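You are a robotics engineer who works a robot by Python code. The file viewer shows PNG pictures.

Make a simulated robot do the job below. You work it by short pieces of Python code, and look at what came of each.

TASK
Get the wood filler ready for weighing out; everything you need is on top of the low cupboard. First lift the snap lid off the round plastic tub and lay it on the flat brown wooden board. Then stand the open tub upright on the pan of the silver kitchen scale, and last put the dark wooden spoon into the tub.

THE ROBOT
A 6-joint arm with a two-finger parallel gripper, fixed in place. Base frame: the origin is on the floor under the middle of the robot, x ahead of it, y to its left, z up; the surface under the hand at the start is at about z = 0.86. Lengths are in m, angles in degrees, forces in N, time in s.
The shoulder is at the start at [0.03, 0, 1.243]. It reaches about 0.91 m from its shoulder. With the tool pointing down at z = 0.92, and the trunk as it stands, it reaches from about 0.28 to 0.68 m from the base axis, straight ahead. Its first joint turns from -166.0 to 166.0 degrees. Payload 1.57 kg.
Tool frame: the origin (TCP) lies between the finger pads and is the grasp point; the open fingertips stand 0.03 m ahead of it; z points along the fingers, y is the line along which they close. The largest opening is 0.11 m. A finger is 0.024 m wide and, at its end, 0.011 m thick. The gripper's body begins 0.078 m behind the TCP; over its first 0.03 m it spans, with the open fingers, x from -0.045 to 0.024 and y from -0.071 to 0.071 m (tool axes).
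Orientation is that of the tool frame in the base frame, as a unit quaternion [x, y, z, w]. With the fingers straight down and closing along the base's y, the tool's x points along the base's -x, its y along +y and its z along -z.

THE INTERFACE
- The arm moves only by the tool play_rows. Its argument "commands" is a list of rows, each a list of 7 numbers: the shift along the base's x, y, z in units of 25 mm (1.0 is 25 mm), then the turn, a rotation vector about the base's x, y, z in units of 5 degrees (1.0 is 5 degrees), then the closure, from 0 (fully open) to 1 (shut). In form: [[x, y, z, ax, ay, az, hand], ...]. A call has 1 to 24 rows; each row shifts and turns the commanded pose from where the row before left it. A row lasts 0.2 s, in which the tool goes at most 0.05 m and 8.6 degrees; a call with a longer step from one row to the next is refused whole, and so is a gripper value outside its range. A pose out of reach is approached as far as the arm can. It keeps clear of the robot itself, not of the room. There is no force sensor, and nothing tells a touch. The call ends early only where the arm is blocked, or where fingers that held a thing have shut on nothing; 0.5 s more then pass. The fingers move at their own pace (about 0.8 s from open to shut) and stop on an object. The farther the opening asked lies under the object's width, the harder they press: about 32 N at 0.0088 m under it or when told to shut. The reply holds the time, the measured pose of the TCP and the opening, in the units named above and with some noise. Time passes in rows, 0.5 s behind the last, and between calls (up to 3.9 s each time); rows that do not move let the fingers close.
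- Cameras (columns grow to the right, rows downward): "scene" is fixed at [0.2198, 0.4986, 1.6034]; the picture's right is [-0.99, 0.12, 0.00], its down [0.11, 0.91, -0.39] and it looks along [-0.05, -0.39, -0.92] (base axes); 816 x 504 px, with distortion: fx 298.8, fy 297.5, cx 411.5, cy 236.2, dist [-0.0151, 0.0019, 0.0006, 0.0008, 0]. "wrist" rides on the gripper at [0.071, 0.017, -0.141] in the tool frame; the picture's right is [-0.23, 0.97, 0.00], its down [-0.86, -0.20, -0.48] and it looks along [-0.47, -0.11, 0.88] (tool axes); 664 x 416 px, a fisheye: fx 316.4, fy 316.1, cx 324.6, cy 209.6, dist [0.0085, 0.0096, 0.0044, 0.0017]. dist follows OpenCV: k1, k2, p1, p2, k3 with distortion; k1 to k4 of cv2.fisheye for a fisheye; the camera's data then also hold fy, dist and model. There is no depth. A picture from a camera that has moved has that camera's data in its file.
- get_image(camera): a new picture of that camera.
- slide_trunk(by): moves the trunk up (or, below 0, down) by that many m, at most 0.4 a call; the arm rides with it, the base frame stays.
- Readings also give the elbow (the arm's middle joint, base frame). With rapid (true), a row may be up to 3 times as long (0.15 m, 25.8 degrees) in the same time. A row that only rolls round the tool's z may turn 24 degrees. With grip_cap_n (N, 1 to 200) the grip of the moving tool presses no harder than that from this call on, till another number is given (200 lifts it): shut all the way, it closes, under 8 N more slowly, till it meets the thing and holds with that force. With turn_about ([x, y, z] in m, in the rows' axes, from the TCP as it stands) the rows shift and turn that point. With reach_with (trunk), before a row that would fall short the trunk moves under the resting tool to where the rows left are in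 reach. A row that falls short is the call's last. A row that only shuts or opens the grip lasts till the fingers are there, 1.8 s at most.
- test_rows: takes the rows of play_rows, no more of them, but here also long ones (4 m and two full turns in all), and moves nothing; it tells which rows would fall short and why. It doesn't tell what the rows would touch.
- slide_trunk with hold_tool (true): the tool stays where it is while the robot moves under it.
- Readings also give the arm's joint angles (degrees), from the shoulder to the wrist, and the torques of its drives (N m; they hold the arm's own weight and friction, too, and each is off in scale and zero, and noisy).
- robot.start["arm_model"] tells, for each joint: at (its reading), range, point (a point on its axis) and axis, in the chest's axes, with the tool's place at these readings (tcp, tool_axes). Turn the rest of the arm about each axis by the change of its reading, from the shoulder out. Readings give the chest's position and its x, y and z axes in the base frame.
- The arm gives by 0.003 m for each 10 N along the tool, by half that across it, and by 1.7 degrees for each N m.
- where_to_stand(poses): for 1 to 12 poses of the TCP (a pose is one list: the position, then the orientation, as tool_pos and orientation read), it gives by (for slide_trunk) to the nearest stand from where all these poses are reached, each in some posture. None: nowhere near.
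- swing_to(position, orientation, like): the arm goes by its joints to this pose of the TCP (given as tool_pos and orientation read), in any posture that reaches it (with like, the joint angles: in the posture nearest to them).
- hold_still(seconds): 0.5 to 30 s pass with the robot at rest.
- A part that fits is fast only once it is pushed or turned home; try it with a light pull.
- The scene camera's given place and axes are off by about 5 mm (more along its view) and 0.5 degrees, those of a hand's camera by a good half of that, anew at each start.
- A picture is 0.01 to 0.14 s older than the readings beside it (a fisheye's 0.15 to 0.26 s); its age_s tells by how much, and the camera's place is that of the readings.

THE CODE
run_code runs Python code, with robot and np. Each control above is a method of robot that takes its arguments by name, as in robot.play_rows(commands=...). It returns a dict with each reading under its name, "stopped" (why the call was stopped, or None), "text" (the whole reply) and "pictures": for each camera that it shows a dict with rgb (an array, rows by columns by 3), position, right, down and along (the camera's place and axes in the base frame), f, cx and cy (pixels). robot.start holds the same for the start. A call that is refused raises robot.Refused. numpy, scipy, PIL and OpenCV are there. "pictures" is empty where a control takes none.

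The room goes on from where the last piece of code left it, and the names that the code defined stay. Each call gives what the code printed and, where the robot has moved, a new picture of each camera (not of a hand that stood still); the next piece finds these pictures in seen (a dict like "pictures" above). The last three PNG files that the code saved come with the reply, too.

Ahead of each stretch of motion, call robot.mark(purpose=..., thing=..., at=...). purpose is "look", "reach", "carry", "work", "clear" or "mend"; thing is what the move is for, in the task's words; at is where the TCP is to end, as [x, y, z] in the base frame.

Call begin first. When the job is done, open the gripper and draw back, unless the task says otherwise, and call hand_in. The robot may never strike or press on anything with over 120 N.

Request:
begin()

```text
The code runs in /workdir/runs/start0.
time: 0.0
tool_pos: [0.5209, -0.1497, 1.1879]
orientation: [0.001, 1.0, -0.001, 0.0]
opening: 0.1099
joint angles: [16.9, 30.8, 0.0, 82.0, -22.6, 79.4, -39.4]
joint torques: [2.65, -15.75, 0.45, -9.52, -0.31, 0.12, -0.2]
elbow: [0.2282, -0.0588, 1.5209]
trunk travel left (down, up): [-0.236, 0.354]
chest position: [-0.0002, 0.0005, 1.2435]
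chest axes: [[1.0, -0.0002, 0.0], [0.0002, 1.0, 0.0], [0.0, 0.0, 1.0]]
at 0 s; pictures: scene, wrist
```

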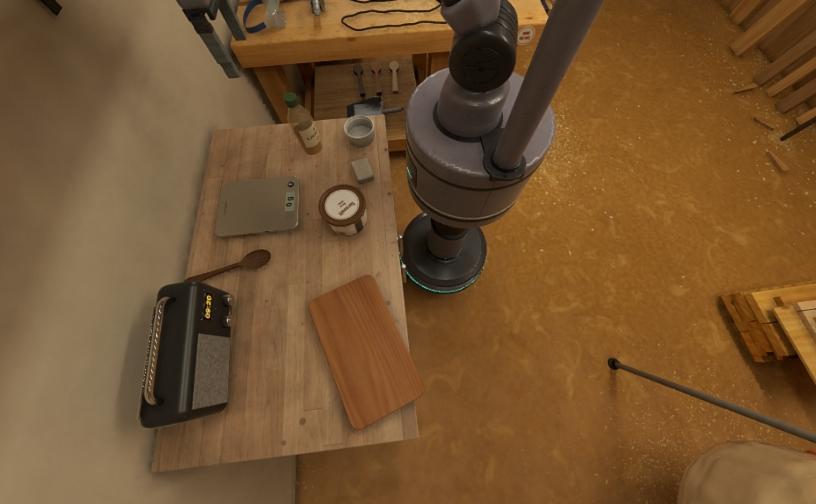

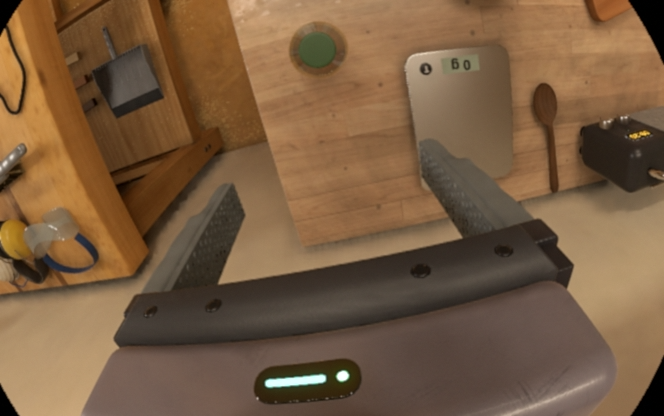

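```python
import numpy as np, cv2
from PIL import Image
s=robot.start
print(s.keys())
for k,v in s.items():
    if k not in('pictures',): print(k,v)
for c,p in s['pictures'].items():
    print(c,{k:v for k,v in p.items() if k!='rgb'})
def crop(p,x0,y0,x1,y1,z,name):
    im=Image.fromarray(p['rgb']).crop((x0,y0,x1,y1)).resize(((x1-x0)*z,(y1-y0)*z),Image.BICUBIC); im.save(name)
P=s['pictures']
crop(P['scene'],130,80,450,480,3,'a.png')
crop(P['scene'],300,160,400,260,10,'b.png')
crop(P['wrist'],380,0,664,220,4,'c.png')
```

```text
dict_keys(['stopped', 'text', 'time', 'tool_pos', 'orientation', 'opening', 'joint angles', 'joint torques', 'elbow', 'trunk travel left (down, up)', 'chest position', 'chest axes', 'pictures', 'arm_model'])
stopped None
text time: 0.0
tool_pos: [0.5209, -0.1497, 1.1879]
orientation: [0.001, 1.0, -0.001, 0.0]
opening: 0.1099
joint angles: [16.9, 30.8, 0.0, 82.0, -22.6, 79.4, -39.4]
joint torques: [2.65, -15.75, 0.45, -9.52, -0.31, 0.12, -0.2]
elbow: [0.2282, -0.0588, 1.5209]
trunk travel left (down, up): [-0.236, 0.354]
chest position: [-0.0002, 0.0005, 1.2435]
chest axes: [[1.0, -0.0002, 0.0], [0.0002, 1.0, 0.0], [0.0, 0.0, 1.0]]
time 0.0
tool_pos [0.5209, -0.1497, 1.1879]
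orientation [0.001, 1.0, -0.001, 0.0]
opening 0.1099
joint angles [16.9, 30.8, 0.0, 82.0, -22.6, 79.4, -39.4]
joint torques [2.65, -15.75, 0.45, -9.52, -0.31, 0.12, -0.2]
elbow [0.2282, -0.0588, 1.5209]
trunk travel left (down, up) [-0.236, 0.354]
chest position [-0.0002, 0.0005, 1.2435]
chest axes [[1.0, -0.0002, 0.0], [0.0002, 1.0, 0.0], [0.0, 0.0, 1.0]]
arm_model {'at': [16.9, 30.82, 0.0, 81.95, -22.59, 79.44, -39.39], 'range': [[-164.0, 164.0], [-84.0, 118.0], [0.0, 0.0], [2.0, 147.0], [-164.0, 164.0], [-164.0, 164.0], [-172.0, 172.0]], 'point': [[0.03, 0.0, -0.1619], [0.03, 0.0, 0.0], [0.0805, -0.0153, 0.0884], [0.2283, -0.0602, 0.276], [0.3312, -0.0915, 0.2704], [0.5213, -0.1492, 0.1871], [0.5213, -0.1493, 0.1171]], 'axis': [[0.0, 0.0, -1.0], [0.2907, 0.9568, 0.0], [0.0, 0.0, 0.0], [0.2907, 0.9568, 0.0], [0.8822, -0.268, -0.3871], [0.5505, 0.6683, -0.5003], [0.0004, -0.0005, -1.0]], 'slides': [False, False, False, False, False, False, False], 'tcp': [0.5214, -0.1494, -0.0559], 'tool_axes': [[-1.0, 0.0012, -0.0004], [0.0012, 1.0, -0.0005], [0.0004, -0.0005, -1.0]]}
scene {'position': array([0.2198, 0.4986, 1.6034]), 'right': array([-0.9933,  0.1156,  0.    ]), 'down': array([ 0.1064,  0.9144, -0.3907]), 'along': array([-0.0451, -0.3881, -0.9205]), 'f': 298.8, 'cx': 411.5, 'cy': 236.2, 'fy': 297.5, 'dist': array([-0.0151,  0.0019,  0.0006,  0.0008,  0.    ]), 'model': 'radial', 'age_s': 0.045}
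wrist {'position': array([ 0.4499, -0.1329,  1.3264]), 'right': array([ 0.2296,  0.9732, -0.0015]), 'down': array([ 0.8541, -0.2008,  0.4799]), 'along': array([ 0.4668, -0.1115, -0.8773]), 'f': 316.4, 'cx': 324.6, 'cy': 209.6, 'fy': 316.1, 'dist': array([0.0085, 0.0096, 0.0044, 0.0017]), 'model': 'fisheye', 'age_s': 0.223}
at 0 s; pictures: a.png, b.png, c.png
```

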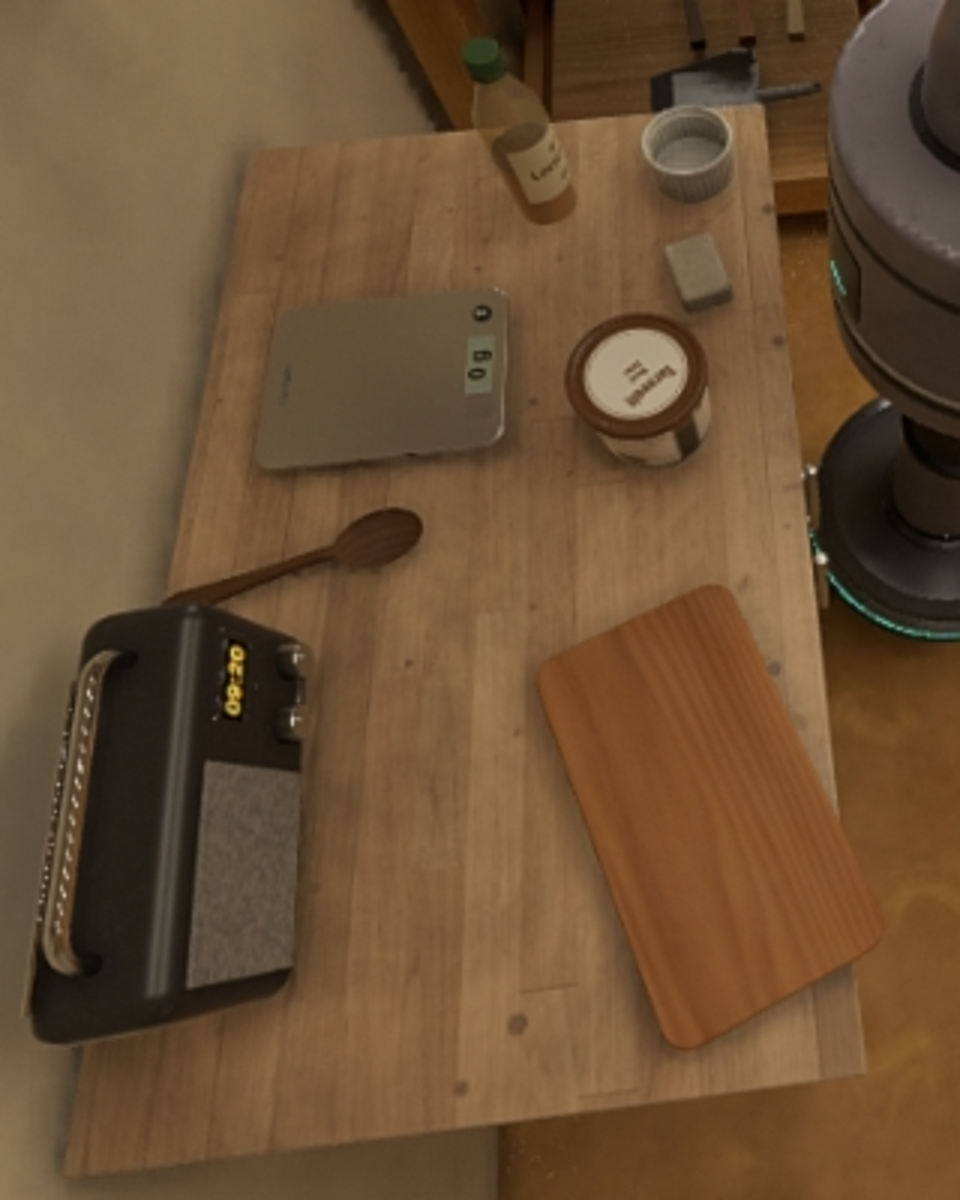

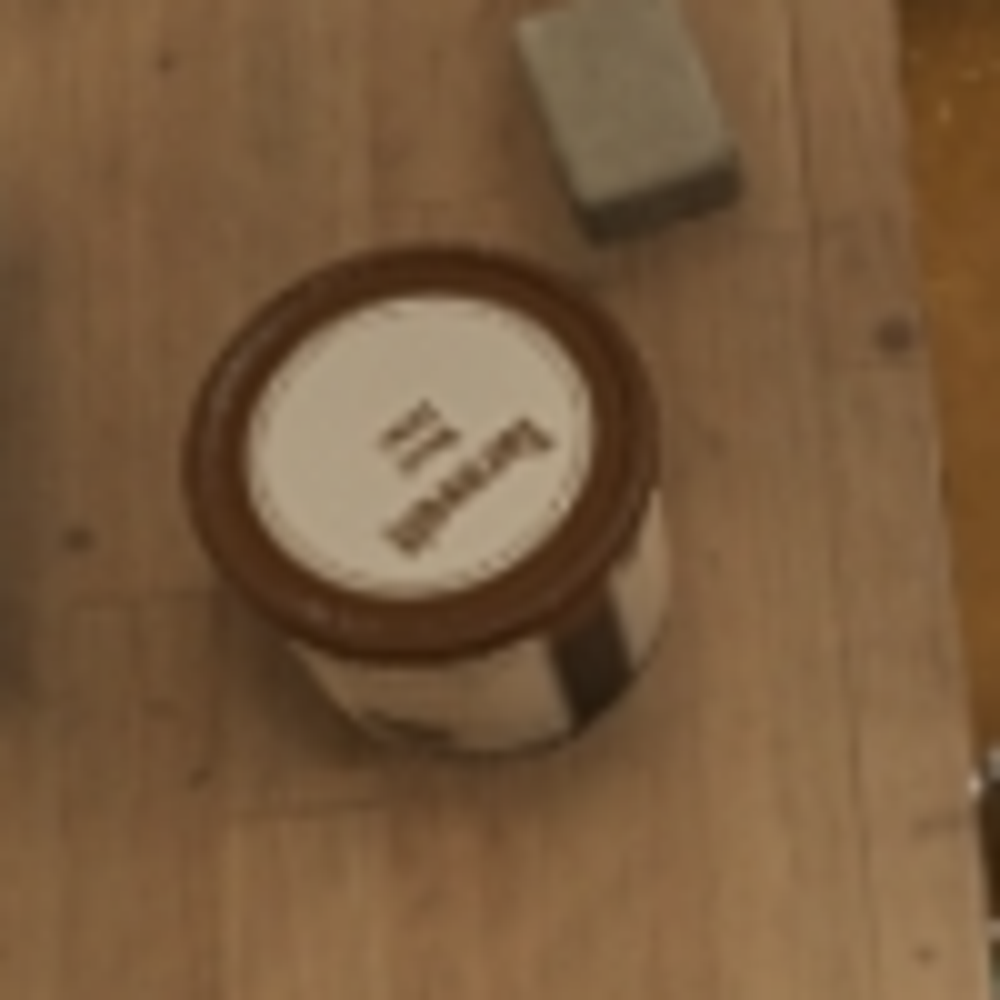

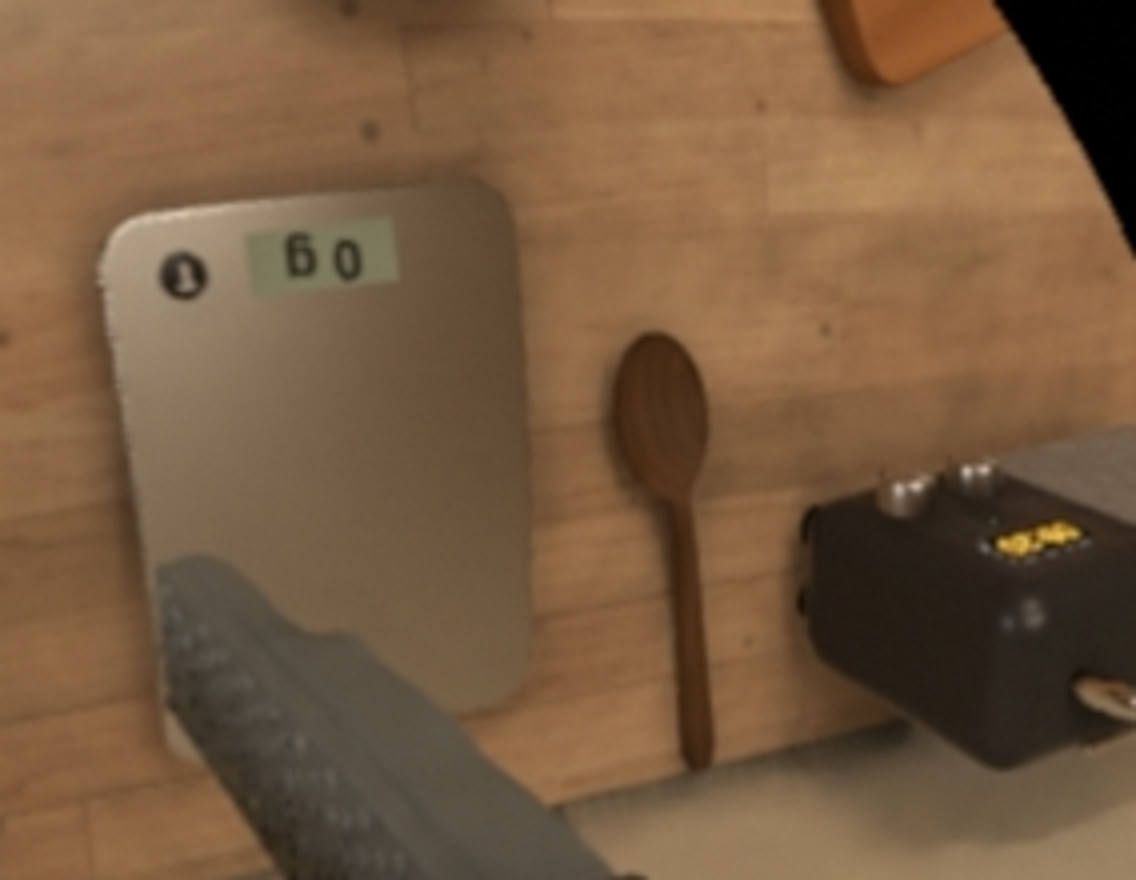

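```python
from scipy.spatial.transform import Rotation as Rot
from scipy.optimize import least_squares
def Kmat(p): return np.array([[p['f'],0,p['cx']],[0,p['fy'],p['cy']],[0,0,1.]])
def Rc(p): return np.stack([p['right'],p['down'],p['along']],1)
def ray(p,uv):
    uv=np.array(uv,float).reshape(-1,1,2)
    if p['model']=='fisheye': n=cv2.fisheye.undistortPoints(uv,Kmat(p),np.array(p['dist'],float))
    else: n=cv2.undistortPoints(uv,Kmat(p),np.array(p['dist'],float))
    n=n.reshape(-1,2); d=np.c_[n,np.ones(len(n))]@Rc(p).T
    d/=np.linalg.norm(d,axis=1,keepdims=True)
    return d if len(d)>1 else d[0]
def proj(p,X):
    X=np.array(X,float).reshape(-1,3); c=(X-p['position'])@Rc(p)
    if p['model']=='fisheye':
        r=np.hypot(c[:,0],c[:,1]); th=np.arctan2(r,c[:,2]); k=p['dist']
        td=th*(1+k[0]*th**2+k[1]*th**4+k[2]*th**6+k[3]*th**8)
        uv=np.c_[p['f']*td*c[:,0]/r+p['cx'],p['fy']*td*c[:,1]/r+p['cy']]
    else:
        uv=cv2.projectPoints(c.reshape(-1,1,3),np.zeros(3),np.zeros(3),Kmat(p),np.array(p['dist'],float))[0].reshape(-1,2)
    return uv if len(uv)>1 else uv[0]
def onz(p,uv,z):
    d=ray(p,uv); o=np.array(p['position'])
    if d.ndim==1: return o+d*(z-o[2])/d[2]
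    return o+d*((z-o[2])/d[:,2])[:,None]
def tri(obs):
    A=np.zeros((3,3));b=np.zeros(3)
    for p,uv in obs:
        d=ray(p,uv);M=np.eye(3)-np.outer(d,d);A+=M;b+=M@p['position']
    X=np.linalg.solve(A,b)
    return X,[np.round(proj(p,X)-uv,1) for p,uv in obs]
np.set_printoptions(precision=4,suppress=True)
S0=P['scene'];W0=P['wrist']
fa=lambda x,y:((x+.5)/3+130-.5,(y+.5)/3+80-.5)
fb=lambda x,y:((x+.5)/10+300-.5,(y+.5)/10+160-.5)
fc=lambda x,y:((x+.5)/4+380-.5,(y+.5)/4-.5)
for n,a,c in [('knot',fb(78,540),fc(371,130)),('knot2',fa(409,664),fc(826,329)),('knot3',fa(517,733),fc(760,105)),('button',fa(482,313),fc(184,276)),('spoontip',fa(422,524),fc(655,332)),('bottlecap',fa(481,50),(317,48))]:
    print(n,tri([(S0,a),(W0,c)]))
for n,a in [('scale',[fa(280,308),fa(508,285),fa(506,447),fa(253,472)]),('board',[fa(535,668),fa(725,580),fa(888,940),fa(675,1055)]),('table',[fa(253,150),fa(765,103),fa(866,1072),fa(63,1175)])]:
    print(n,onz(S0,a,0.87))
```

```text
knot (array([0.4589, 0.087 , 0.869 ]), [array([ 1.2, -0.4]), array([1., 2.])])
knot2 (array([0.556 , 0.3184, 0.8643]), [array([ 2. , -0.4]), array([0.9, 2.4])])
knot3 (array([0.4748, 0.3658, 0.782 ]), [array([ 9. , -3.3]), array([ 5.2, 10.8])])
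button (array([ 0.5021, -0.0016,  0.8896]), [array([ 1.1, -0.3]), array([1., 2.])])
spoontip (array([0.5463, 0.2025, 0.8817]), [array([ 1.6, -0.3]), array([0.9, 2.3])])
bottlecap (array([ 0.4471, -0.1382,  1.0645]), [array([ 0.4, -0.2]), array([0.8, 1.1])])
scale [[ 0.7097 -0.0444  0.87  ]
 [ 0.4892 -0.0446  0.87  ]
 [ 0.4852  0.1319  0.87  ]
 [ 0.7108  0.1302  0.87  ]]
board [[0.4555 0.3352 0.87  ]
 [0.2968 0.2787 0.87  ]
 [0.1965 0.5642 0.87  ]
 [0.354  0.6187 0.87  ]]
table [[ 0.7655 -0.2509  0.87  ]
 [ 0.2205 -0.2503  0.87  ]
 [ 0.2227  0.644   0.87  ]
 [ 0.7692  0.6437  0.87  ]]
at 0 s; pictures: none, as the robot has not moved
```

```python
def avg(cam,n=6):
    ims=[]
    for i in range(n):
        r=robot.get_image(camera=cam); p=r['pictures'][cam]; ims.append(p['rgb'].astype(float))
    q=dict(p); q['rgb']=np.clip(np.mean(ims,0),0,255).astype(np.uint8)
    for k in('fy','dist','model'):
        if k not in q: q[k]=P[cam][k]
    return q,r
S1,r=avg('scene',5)
print(r['text'],S1.keys())
def cropg(p,x0,y0,x1,y1,z,name,g=1.0,marks=()):
    a=(255*np.clip(p['rgb']/255.*g,0,1)**0.85).astype(np.uint8)
    im=np.array(Image.fromarray(a).crop((x0,y0,x1,y1)).resize(((x1-x0)*z,(y1-y0)*z),Image.LANCZOS))
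    for pts,col in marks:
        for u,v in np.array(pts).reshape(-1,2):
            cv2.circle(im,(int(round((u+.5-x0)*z-.5)),int(round((v+.5-y0)*z-.5))),2,col,-1)
    Image.fromarray(im).save(name)
cropg(S1,310,175,380,245,14,'a.png',1.4)
```

```text
taken dict_keys(['position', 'right', 'down', 'along', 'f', 'cx', 'cy', 'fy', 'dist', 'model', 'age_s', 'rgb'])
at 0 s; pictures: a.png
```

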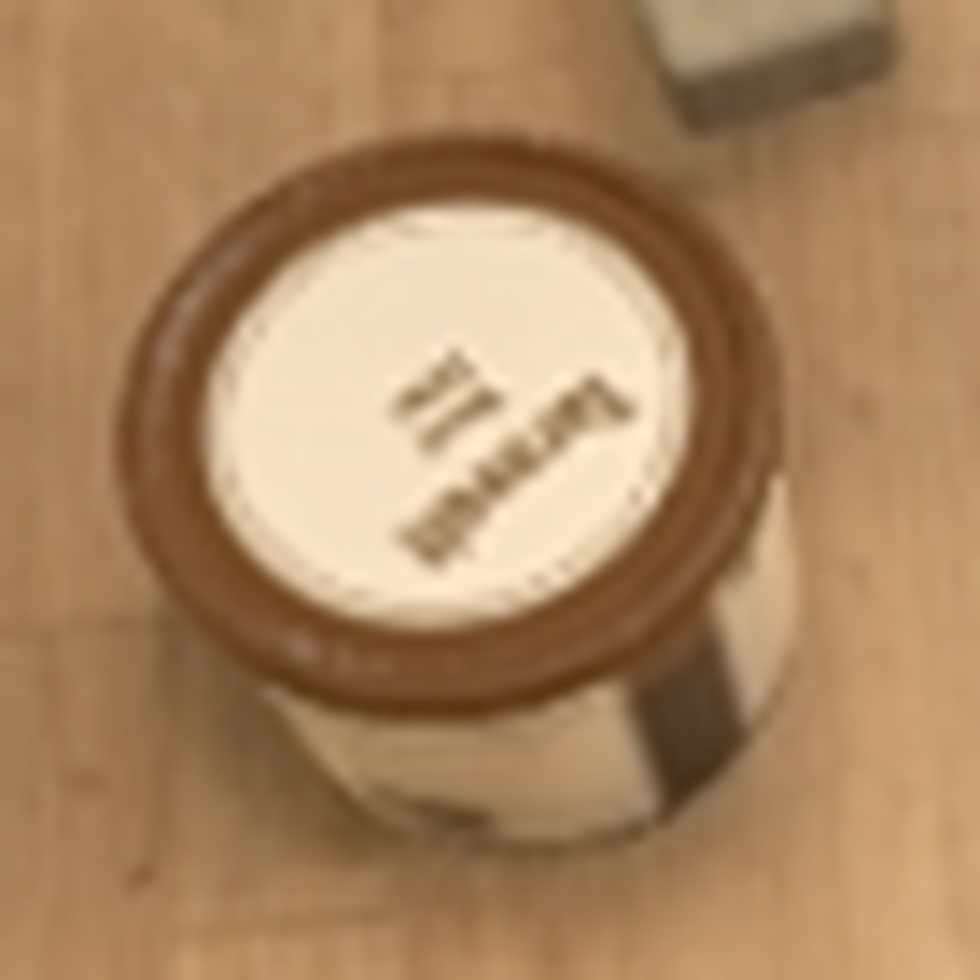

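```python
def un(x0,y0,z): return lambda pts: (np.array(pts,float)+.5)/z+np.array([x0,y0])-.5
f=un(310,175,14)
def circ(X):
    A=np.c_[2*X[:,0],2*X[:,1],np.ones(len(X))];b=(X[:,:2]**2).sum(1)
    c=np.linalg.lstsq(A,b,rcond=None)[0];r=np.sqrt(c[2]+c[0]**2+c[1]**2)
    return c[:2],r,np.std(np.hypot(*(X[:,:2]-c[:2]).T))
foot=f([(380,820),(450,845),(520,852),(600,845),(670,818),(745,745),(790,660)])
label=f([(201,430),(240,310),(330,232),(460,200),(600,238),(675,320),(692,400),(660,500),(570,588),(430,630),(300,595),(225,515)])
lidtop=f([(115,440),(150,310),(230,210),(340,150),(460,133),(600,158),(700,220),(765,320)])
lidlow=f([(160,580),(240,665),(330,707),(430,720),(540,702),(640,655),(730,565),(775,470)])
print('foot',circ(onz(S1,foot,0.862)))
for z in(0.92,0.93,0.94,0.95,0.96):
    print(z,circ(onz(S1,label,z)),circ(onz(S1,lidtop,z)),circ(onz(S1,lidlow,z-0.01)))
```

```text
foot (array([0.3516, 0.1138]), np.float64(0.05062361722385789), np.float64(0.0005211589846537114))
0.92 (array([0.3574, 0.0974]), np.float64(0.045654884391981586), np.float64(0.00041225712818010674)) (array([0.3581, 0.0973]), np.float64(0.06125902343543606), np.float64(0.000672366110013247)) (array([0.3576, 0.0954]), np.float64(0.06155510763261968), np.float64(9.04591043748626e-05))
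0.93 (array([0.3553, 0.1032]), np.float64(0.04498682930869194), np.float64(0.00040622468556700286)) (array([0.3561, 0.1031]), np.float64(0.0603626373740453), np.float64(0.0006625275658222586)) (array([0.3556, 0.1013]), np.float64(0.060667378938758065), np.float64(8.915453119378883e-05))
0.94 (array([0.3533, 0.1091]), np.float64(0.044318774225401134), np.float64(0.00040019224295388797)) (array([0.3541, 0.109 ]), np.float64(0.05946625131265328), np.float64(0.0006526890216312544)) (array([0.3536, 0.1071]), np.float64(0.05977965024489092), np.float64(8.784995801274584e-05))
0.95 (array([0.3513, 0.115 ]), np.float64(0.04365071914211325), np.float64(0.000394159800340776)) (array([0.352 , 0.1149]), np.float64(0.05856986525126321), np.float64(0.0006428504774402377)) (array([0.3516, 0.1129]), np.float64(0.05889192155102515), np.float64(8.654538483168176e-05))
0.96 (array([0.3493, 0.1208]), np.float64(0.04298266405882368), np.float64(0.0003881273577276497)) (array([0.35  , 0.1207]), np.float64(0.05767347918987349), np.float64(0.0006330119332492328)) (array([0.3496, 0.1187]), np.float64(0.05800419285715927), np.float64(8.52408116506133e-05))
at 0 s; pictures: none, as the robot has not moved
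```

```python
from scipy.spatial.transform import Slerp
cmd={'p':np.array(s['tool_pos']),'R':Rot.from_quat(s['orientation']),'h':0.0}
last=dict(s)
def show(r):
    print('t',r['time'],'pos',r['tool_pos'],'q',r['orientation'],'open',r['opening'],'stopped',r['stopped'])
    print('  j',r['joint angles'],'tq',r['joint torques'],'elbow',r['elbow'],'chest',r['chest position'])
def plan(wps,v=0.035,w=7.0,n=None,ease=True,start=None,smooth=0):
    # wps: list of (pos,Rot,hand); returns rows
    st=start or cmd
    ps=[st['p']];Rs=[st['R']];hs=[st['h']]
    for p,R,h in wps:
        ps.append(ps[-1] if p is None else np.array(p,float));Rs.append(Rs[-1] if R is None else R);hs.append(hs[-1] if h is None else h)
    L=[max(np.linalg.norm(ps[i+1]-ps[i])/v,np.degrees((Rs[i+1]*Rs[i].inv()).magnitude())/w,1e-3) for i in range(len(ps)-1)]
    T=np.r_[0,np.cumsum(L)]
    if n is None: n=int(np.ceil(T[-1]+(1.6 if ease else 0)))
    wt=np.ones(n)
    if ease and n>=4: wt[0]=wt[-1]=0.4;wt[1]=wt[-2]=0.8
    ts=np.clip(np.r_[0,np.cumsum(wt)]/wt.sum()*T[-1],0,T[-1])
    Pp=np.stack([np.interp(ts,T,np.array(ps)[:,k]) for k in range(3)],1)
    for _ in range(smooth): Pp[1:-1]=0.25*Pp[:-2]+0.5*Pp[1:-1]+0.25*Pp[2:]
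    RR=Slerp(T,Rot.concatenate(Rs))(ts);H=np.interp(ts,T,hs)
    rows=[[*((Pp[i+1]-Pp[i])/0.025),*(np.degrees((RR[i+1]*RR[i].inv()).as_rotvec())/5),H[i+1]] for i in range(n)]
    return [[float(x) for x in r] for r in rows],{'p':ps[-1],'R':Rs[-1],'h':hs[-1]}
def go(wps,kw={},**k):
    global last
    rows,end=plan(wps,**k)
    for i in range(0,len(rows),24):
        r=robot.play_rows(commands=rows[i:i+24],**kw); last=r
        if r['stopped']:
            print(r['text']); cmd.update(p=np.array(r['tool_pos']),R=Rot.from_quat(r['orientation']),h=end['h']); return r
    cmd.update(end); show(r); return r
def test(wps,**k):
    rows,end=plan(wps,**k); print(len(rows),robot.test_rows(commands=rows)['text'])
DOWN=Rot.from_quat([0,1,0,0])
def yaw(a): return Rot.from_euler('z',a,degrees=True)*DOWN
test([([0.40,0.02,1.09],DOWN,0)])
robot.mark(purpose='reach',thing='snap lid',at=[0.40,0.02,1.09])
r=go([([0.40,0.02,1.09],DOWN,0)])
W1,_=avg('wrist',4)
print(W1['position'],proj(W1,[0.352,0.114,0.948]))
u,v=proj(W1,[0.352,0.114,0.948]).astype(int)
cropg(W1,u-100,max(v-90,0),u+100,v+110,5,'a.png',1.2)
```

```text
9 every row is in reach
t 2.2 pos [0.4003, 0.0211, 1.0894] q [0.0, 1.0, -0.001, 0.001] open 0.1099 stopped None
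  j [-3.3, 18.7, 0.0, 122.5, -12.0, 45.0, -8.0] tq [3.1, -11.14, 0.72, -7.81, -0.32, 0.13, -0.21] elbow [0.176, 0.0052, 1.5569] chest [-0.0001, 0.0006, 1.2435]
[0.33   0.0372 1.229 ] [416.7886  59.1521]
at 2 s; pictures: scene, wrist, a.png
```

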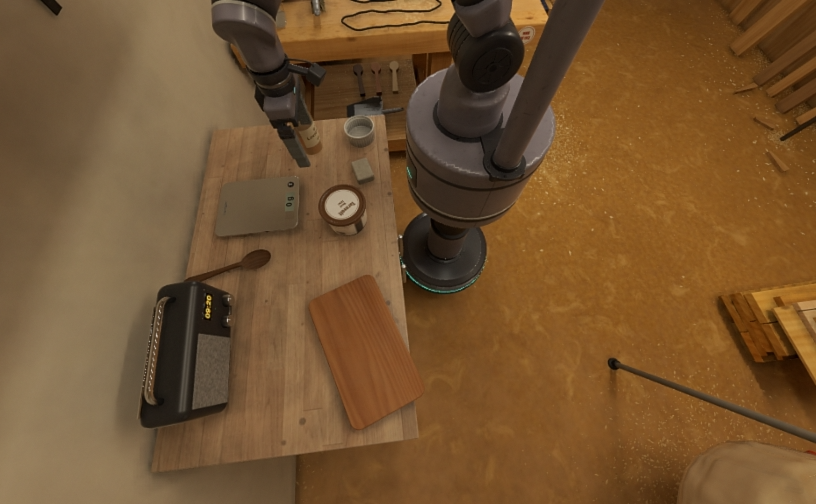

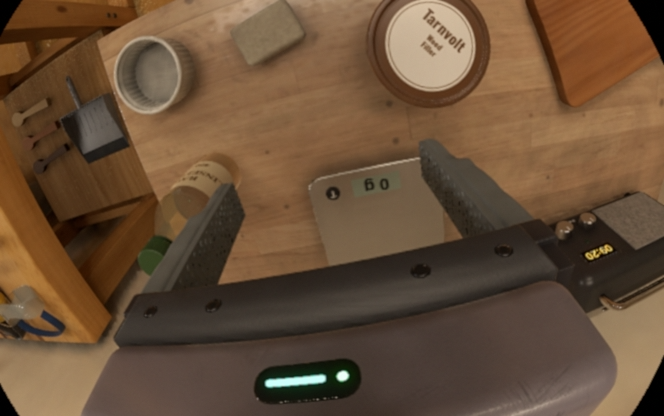

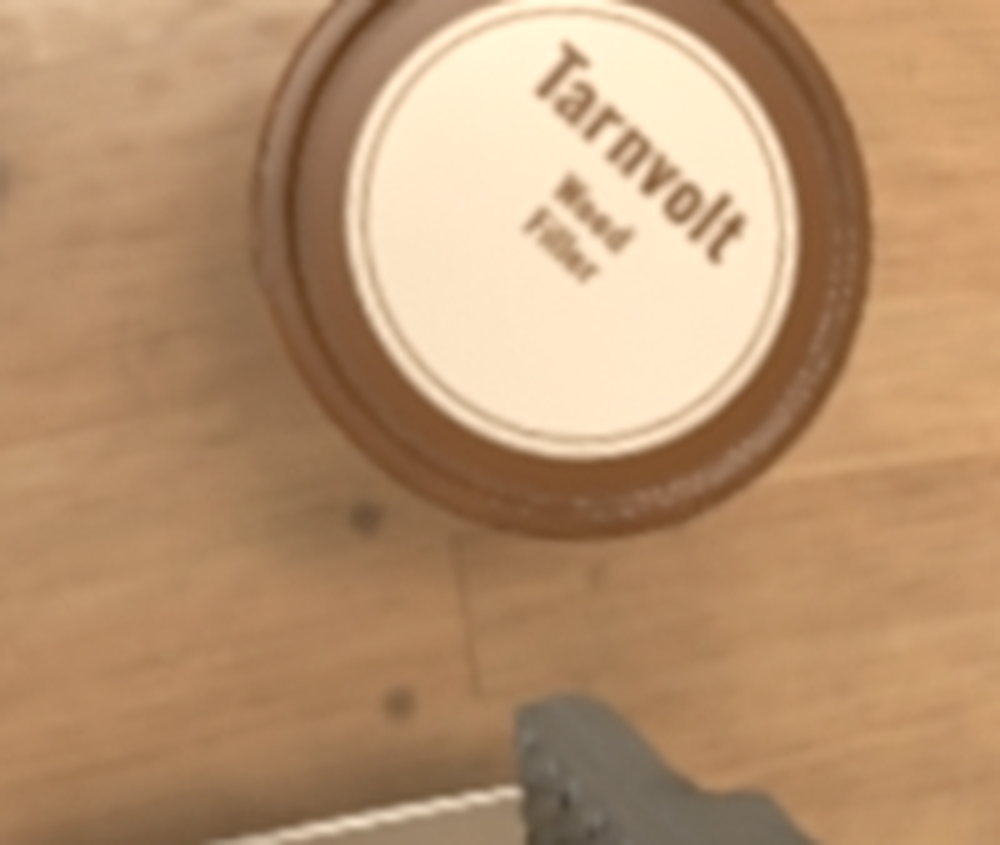

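```python
def ortho(p,z,x0=0.2,x1=0.8,y0=-0.28,y1=0.5,res=0.001):
    xs=np.arange(x0,x1,res);ys=np.arange(y0,y1,res)
    X,Y=np.meshgrid(xs,ys,indexing='ij')   # rows = x, cols = y
    uv=proj(p,np.c_[X.ravel(),Y.ravel(),np.full(X.size,z)]).reshape(*X.shape,2).astype(np.float32)
    return cv2.remap(p['rgb'],uv[...,0],uv[...,1],cv2.INTER_CUBIC)
for n,p in(('a',S1),('b',W0),('c',W1)):
    o=ortho(p,0.862,res=0.0006); Image.fromarray(np.clip(o*1.4,0,255).astype(np.uint8)).save(n+'.png')
```

```text
at 2 s; pictures: a.png, b.png, c.png
```

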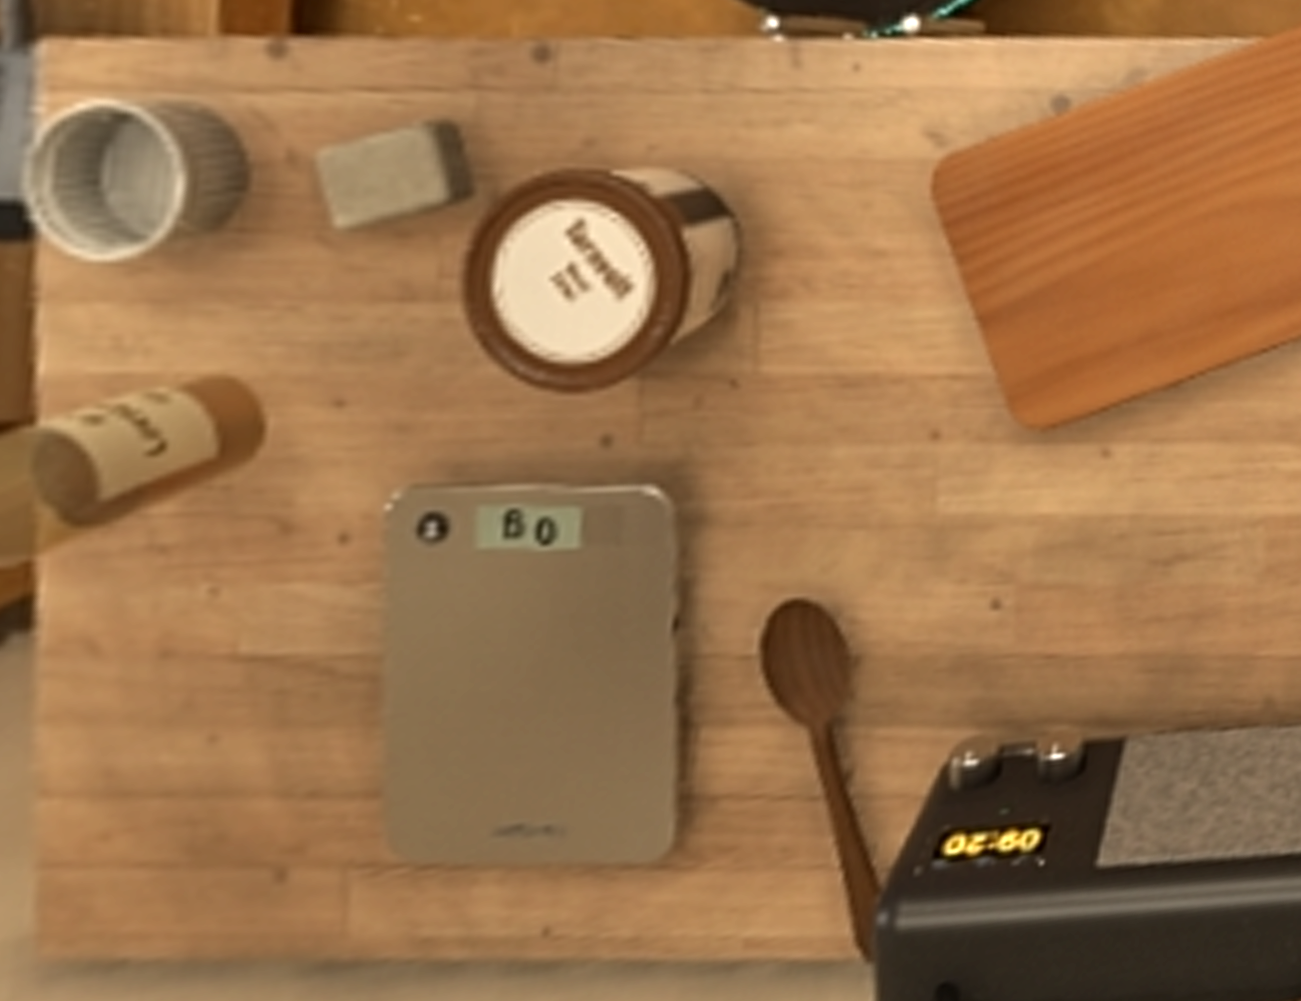

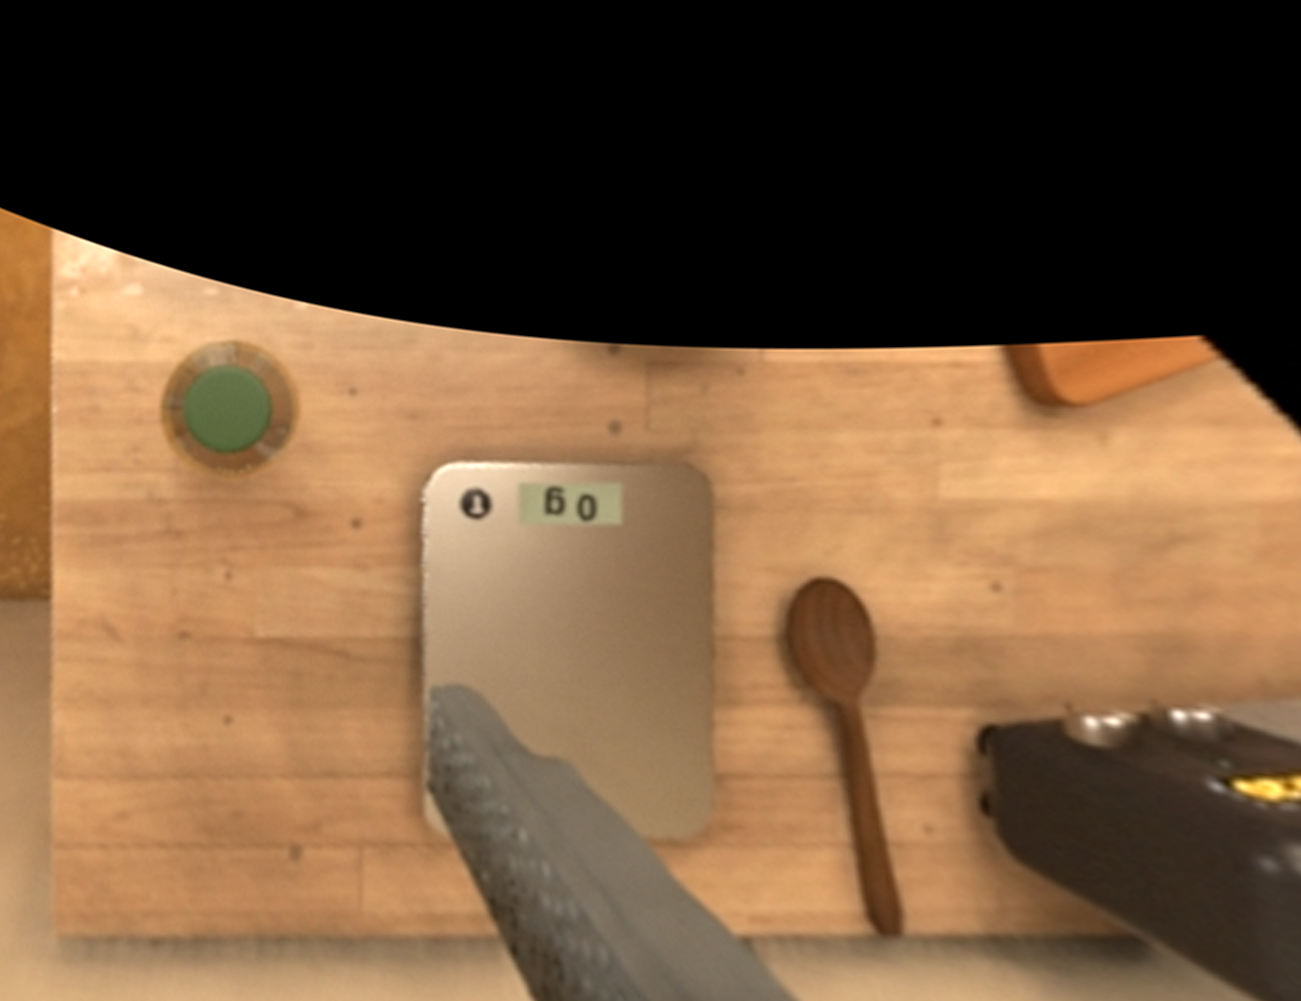

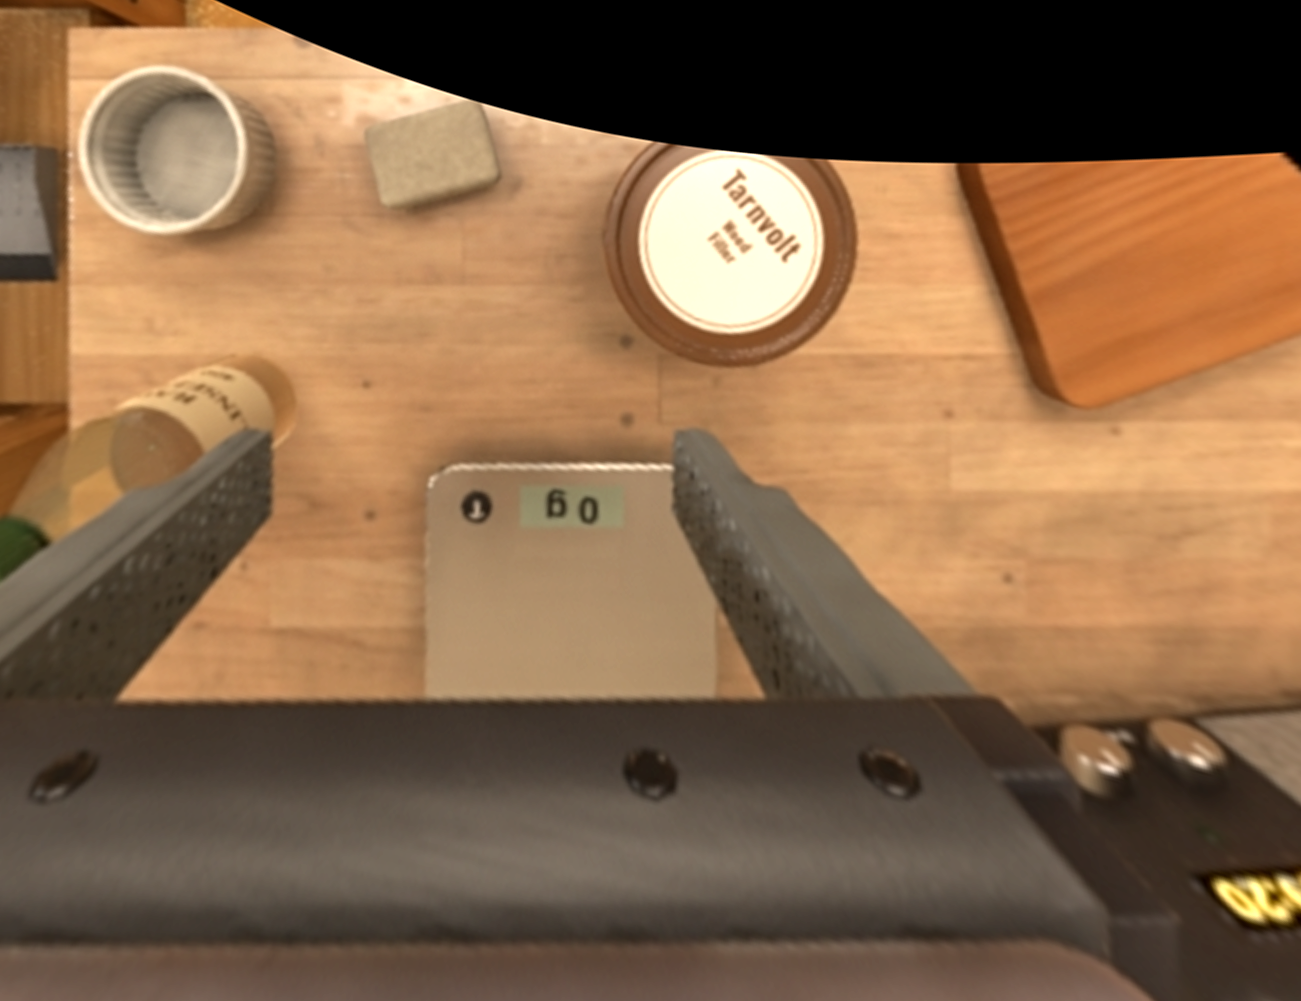

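```python
def o2uv(p,c,r,z=0.862): return proj(p,[0.2+r*0.0006,-0.28+c*0.0006,z])
from scipy.ndimage import gaussian_filter
ORT={k:ortho(p,0.862,res=0.0006).astype(float).mean(2) for k,p in(('S',S1),('W0',W0),('W1',W1))}
V={'S':S1,'W0':W0,'W1':W1}
def dark(k,c,r,sg=3.0):
    o=ORT[k];d=gaussian_filter(o,sg)-gaussian_filter(o,sg*2.5)
    w=d[r-6:r+7,c-6:c+7];i,j=np.unravel_index(w.argmin(),w.shape);r2,c2=r-6+i,c-6+j
    dr=0.5*(d[r2-1,c2]-d[r2+1,c2])/(d[r2-1,c2]-2*d[r2,c2]+d[r2+1,c2]);dc=0.5*(d[r2,c2-1]-d[r2,c2+1])/(d[r2,c2-1]-2*d[r2,c2]+d[r2,c2+1])
    return c2+dc,r2+dr
kn=[{'S':(606,441),'W0':(615,427),'W1':(627,419)},{'W0':(613,349),'W1':(626,341)},{'S':(343,538),'W0':(356,523),'W1':(370,514)},{'S':(339,402),'W0':(353,391),'W1':(366,384)},
{'S':(995,604),'W0':(996,586),'W1':(1008,578)},{'S':(935,434),'W0':(936,422),'W1':(948,413)},{'S':(1106,453),'W1':(1115,431)},{'S':(734,383),'W0':(740,371)},{'S':(213,591),'W0':(228,575),'W1':(244,566)},{'S':(281,875),'W0':(295,852)},{'S':(213,738),'W0':(228,720)}]
del kn[1]
F=[]
for d in kn: F.append(('table',{k:o2uv(V[k],*dark(k,*c)) for k,c in d.items()}))
F.append(('scale',{'S':o2uv(S1,432,528),'W0':o2uv(W0,476,504),'W1':o2uv(W1,477,507)}))
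F.append(('scale',{'S':o2uv(S1,546,531),'W0':o2uv(W0,587,507),'W1':o2uv(W1,588.5,510.5)}))
F.append(('lid',{'S':proj(S1,[0.3513,0.115,0.95]),'W1':o2uv(W1,731.5,241.5)}))
for n,d in F:
    if 'W0' in d and 'W1' in d: print(n,tri([(V[k],d[k]) for k in('W0','W1')]))
def adj(p,x):  # x: dpos (cam frame), rotvec (cam frame)
    q=dict(p);R=Rc(p);u_,_,vt=np.linalg.svd(R);R=u_@vt
    q['position']=p['position']+R@x[:3];R2=R@Rot.from_rotvec(x[3:6]).as_matrix();q['right'],q['down'],q['along']=R2.T;return q
def BA(F,V,extra=None):
    ks=[k for k in V if k!='S'];grp=sorted({n for n,_ in F})
    X0=[tri([(V[k],uv) for k,uv in d.items()])[0] for n,d in F]
    x0=np.r_[np.zeros(12+6*len(ks)),[np.mean([X[2] for X,(n,_) in zip(X0,F) if n==g]) for g in grp],np.array(X0)[:,:2].ravel()]
    o1=12+6*len(ks);o2=o1+len(grp)
    def cams(x):
        C={'S':adj(V['S'],x[:6])}
        for i,k in enumerate(ks): C[k]=adj(V[k],x[6:12]+x[12+6*i:18+6*i])
        return C
    def res(x):
        C=cams(x);r=[x[:6]/np.array([.005,.005,.008,.0087,.0087,.0087]),x[6:12]/np.array([.003,.003,.004,.005,.005,.005])]
        for i in range(len(ks)): r.append(x[12+6*i:18+6*i]/np.array([.0005]*3+[.0015]*3))
        for i,(n,d) in enumerate(F):
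            X=np.r_[x[o2+2*i:o2+2*i+2],x[o1+grp.index(n)]]
            for k,uv in d.items(): r.append((proj(C[k],X)-uv)/0.35)
        if extra: r.append(extra(x))
        return np.concatenate(r)
    so=least_squares(res,x0,x_scale=0.001);x=so.x
    sd=np.sqrt(np.diag(np.linalg.inv(so.jac.T@so.jac)))
    print('cost',2*so.cost,len(so.fun)-len(x));print('scene',x[:3],np.degrees(x[3:6]));print('wrist',x[6:9],np.degrees(x[9:12]))
    for i,k in enumerate(ks): print(k,x[12+6*i:15+6*i],np.degrees(x[15+6*i:18+6*i]))
    print({g:(round(x[o1+i],4),round(sd[o1+i],4)) for i,g in enumerate(grp)})
    return x,cams(x),x[o2:].reshape(-1,2)
x,C,XY=BA(F,V);print(XY)
for i in range(4):
    p=robot.get_image(camera='wrist')['pictures']['wrist'];print(p['position'],p['along'],p['right'])
S2,_=avg('scene',4)
cropg(S2,250,60,350,180,9,'a.png',1.8)
cropg(W1,180,120,500,300,4,'b.png',1.5,marks=[(proj(W1,np.array(last['tool_pos'])+Rot.from_quat(last['orientation']).apply([[a,b,0.03] for a in(-.012,.012) for b in(-.055,.055,-.066,.066)])),(255,0,0))])
```

```text
table (array([0.4571, 0.0984, 0.843 ]), [array([0.5, 0.3]), array([-0.5, -0.4])])
table (array([ 0.517 , -0.0633,  0.8438]), [array([0.5, 0.4]), array([-0.5, -0.4])])
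table (array([ 0.4347, -0.0656,  0.844 ]), [array([0.4, 0.4]), array([-0.5, -0.4])])
table (array([0.5568, 0.3375, 0.8432]), [array([0.7, 0.3]), array([-0.7, -0.4])])
table (array([0.4538, 0.3009, 0.8424]), [array([0.7, 0.3]), array([-0.8, -0.5])])
table (array([ 0.5501, -0.1427,  0.8432]), [array([0.6, 0.5]), array([-0.6, -0.5])])
scale (array([0.5029, 0.0058, 0.8633]), [array([0.5, 0.3]), array([-0.5, -0.4])])
scale (array([0.5047, 0.0723, 0.8637]), [array([0.5, 0.4]), array([-0.6, -0.5])])
cost 19.747220454250517 39
scene [ 0.0055  0.0104 -0.0051] [-0.1807  0.3139 -0.1133]
wrist [-0.0035  0.0025  0.0008] [-0.1654 -0.0226  0.1421]
W0 [ 0.0003 -0.0001 -0.0002] [0.0328 0.1097 0.0079]
W1 [-0.0004  0.0002  0.0002] [-0.0477 -0.1117  0.0049]
{'lid': (np.float64(0.944), np.float64(0.0041)), 'scale': (np.float64(0.8682), np.float64(0.0041)), 'table': (np.float64(0.8487), np.float64(0.0042))}
[[ 0.4596  0.0928]
 [ 0.5187 -0.0673]
 [ 0.4371 -0.0694]
 [ 0.5592  0.3294]
 [ 0.4567  0.2926]
 [ 0.4678  0.3963]
 [ 0.4249  0.1703]
 [ 0.5512 -0.146 ]
 [ 0.7222 -0.1047]
 [ 0.6404 -0.1468]
 [ 0.5048  0.0011]
 [ 0.5069  0.0671]
 [ 0.3447  0.1269]]
[0.33   0.0372 1.229 ] [ 0.4669 -0.1121 -0.8771] [ 0.2292  0.9734 -0.0025]
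[0.33   0.0372 1.229 ] [ 0.4669 -0.1121 -0.8771] [ 0.2292  0.9734 -0.0025]
[0.33   0.0372 1.229 ] [ 0.4669 -0.1121 -0.8771] [ 0.2292  0.9734 -0.0025]
[0.33   0.0372 1.229 ] [ 0.4669 -0.1121 -0.8771] [ 0.2292  0.9734 -0.0025]
at 2 s; pictures: a.png, b.png
```

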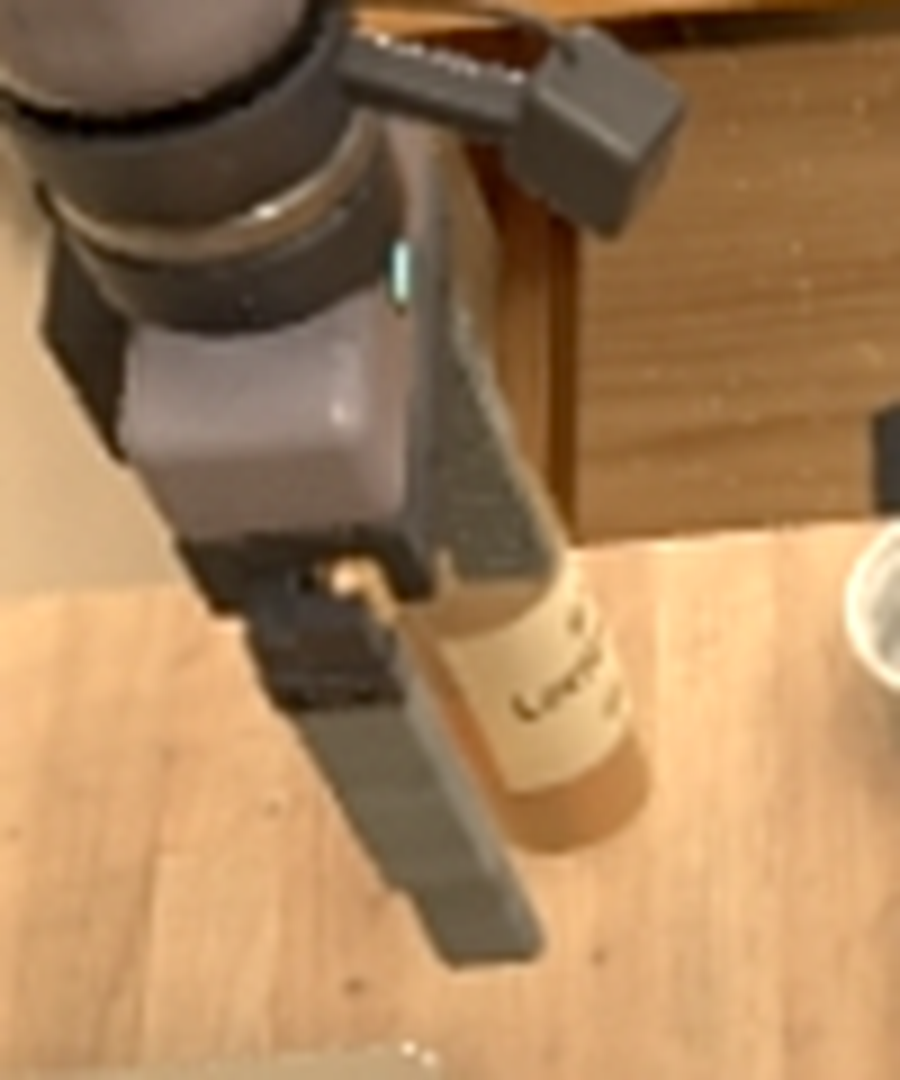

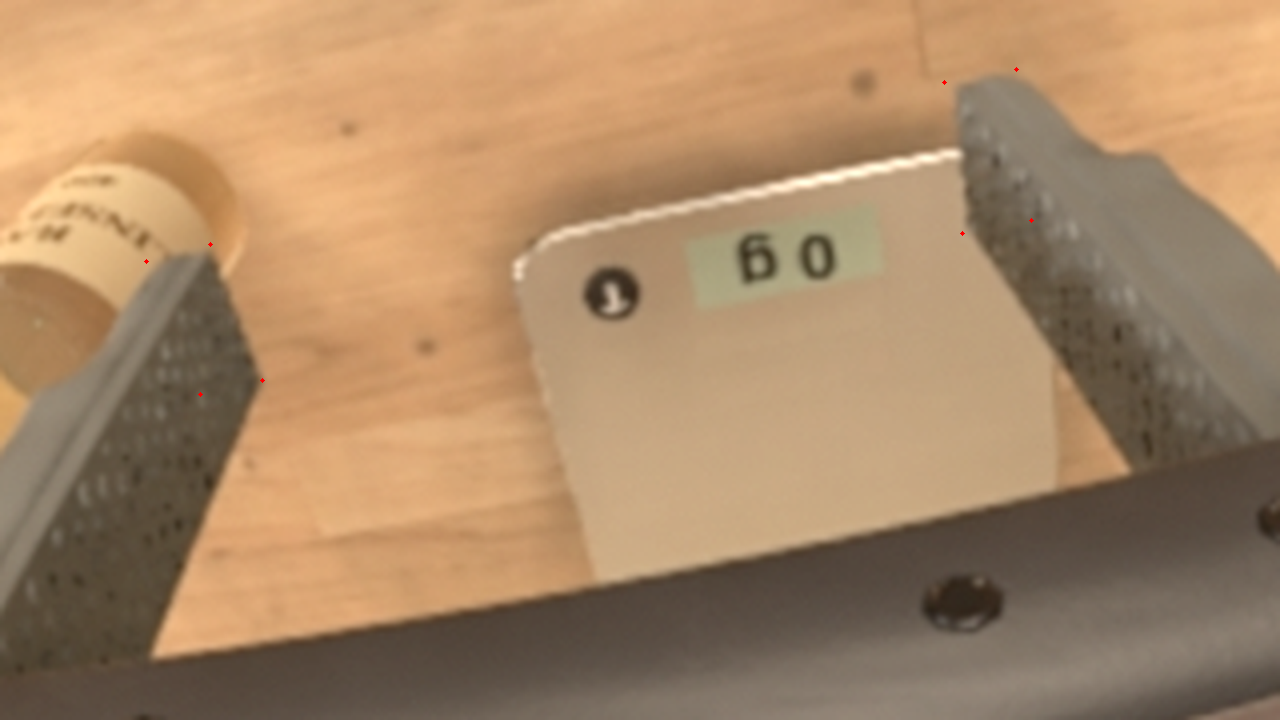

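```python
def toolX(r,pts): return np.array(r['tool_pos'])+Rot.from_quat(r['orientation']).apply(pts)
R1=dict(last)
fw=un(180,120,4);fs=un(250,60,9)
TIPW=[(toolX(R1,[0,-.055,.03]),fw((237,315))),(toolX(R1,[0,.055,.03]),fw((963,157)))]
TIPS=[(toolX(R1,[0,.065,.03]),fs((495,965))),(toolX(R1,[0,-.055,.03]),fs((505,583)))]
def extra(x):
    w=adj(W1,x[6:12]);sc=adj(S1,x[:6])
    return np.concatenate([(proj(w,X)-uv)/1.0 for X,uv in TIPW]+[(proj(sc,X)-uv)/0.6 for X,uv in TIPS])
x,C,XY=BA(F,V,extra);print(XY[-1],extra(x))
cropg(S1,190,20,260,90,12,'a.png',1.8,marks=[(proj(C['S'],toolX(s,[[a,b,0.03] for a in(-.011,.011) for b in(-.055,.065)])),(255,0,0))])
zt=x[24+2];zl=x[24]
print('foot',circ(onz(C['S'],foot,zt)))
print('label',circ(onz(C['S'],label,zl)))
for z in(-0.006,0,0.004,0.008): print(z,circ(onz(C['S'],lidtop,zl+z)),circ(onz(C['S'],lidlow,zl+z)))
cropg(W1,355,0,500,115,8,'b.png',1.7)
```

```text
cost 37.677858683209976 47
scene [ 0.0044  0.0038 -0.0065] [-0.4959  0.4844 -0.3081]
wrist [-0.0012 -0.0005  0.0001] [-0.2645  0.0219  0.1548]
W0 [ 0.0004 -0.0003 -0.0003] [0.0709 0.1212 0.    ]
W1 [-0.0008  0.0006  0.    ] [-0.1236 -0.1624  0.0092]
{'lid': (np.float64(0.9485), np.float64(0.0018)), 'scale': (np.float64(0.8715), np.float64(0.0019)), 'table': (np.float64(0.8519), np.float64(0.002))}
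[0.3431 0.1275] [ 1.588  -0.6484 -0.5353 -0.0956 -0.303  -1.8513 -0.0133 -0.9196]
foot (array([0.3438, 0.1225]), np.float64(0.051470595435823135), np.float64(0.0005148704965916208))
label (array([0.3427, 0.1275]), np.float64(0.04357082946126017), np.float64(0.0003056785675417714))
-0.006 (array([0.3443, 0.1243]), np.float64(0.05920125543108989), np.float64(0.0005769688827104166)) (array([0.3423, 0.1274]), np.float64(0.0586877481954425), np.float64(8.771952523985949e-05))
0 (array([0.3432, 0.1277]), np.float64(0.058667453886737865), np.float64(0.0005717665119432553)) (array([0.3412, 0.1308]), np.float64(0.05815857680552702), np.float64(8.692858224885588e-05))
0.004 (array([0.3424, 0.13  ]), np.float64(0.058311586190505596), np.float64(0.0005682982647651719)) (array([0.3404, 0.1331]), np.float64(0.05780579587891883), np.float64(8.640128692151121e-05))
0.008 (array([0.3416, 0.1323]), np.float64(0.05795571849427214), np.float64(0.0005648300175870593)) (array([0.3397, 0.1354]), np.float64(0.05745301495230737), np.float64(8.58739915941703e-05))
at 2 s; pictures: a.png, b.png
```

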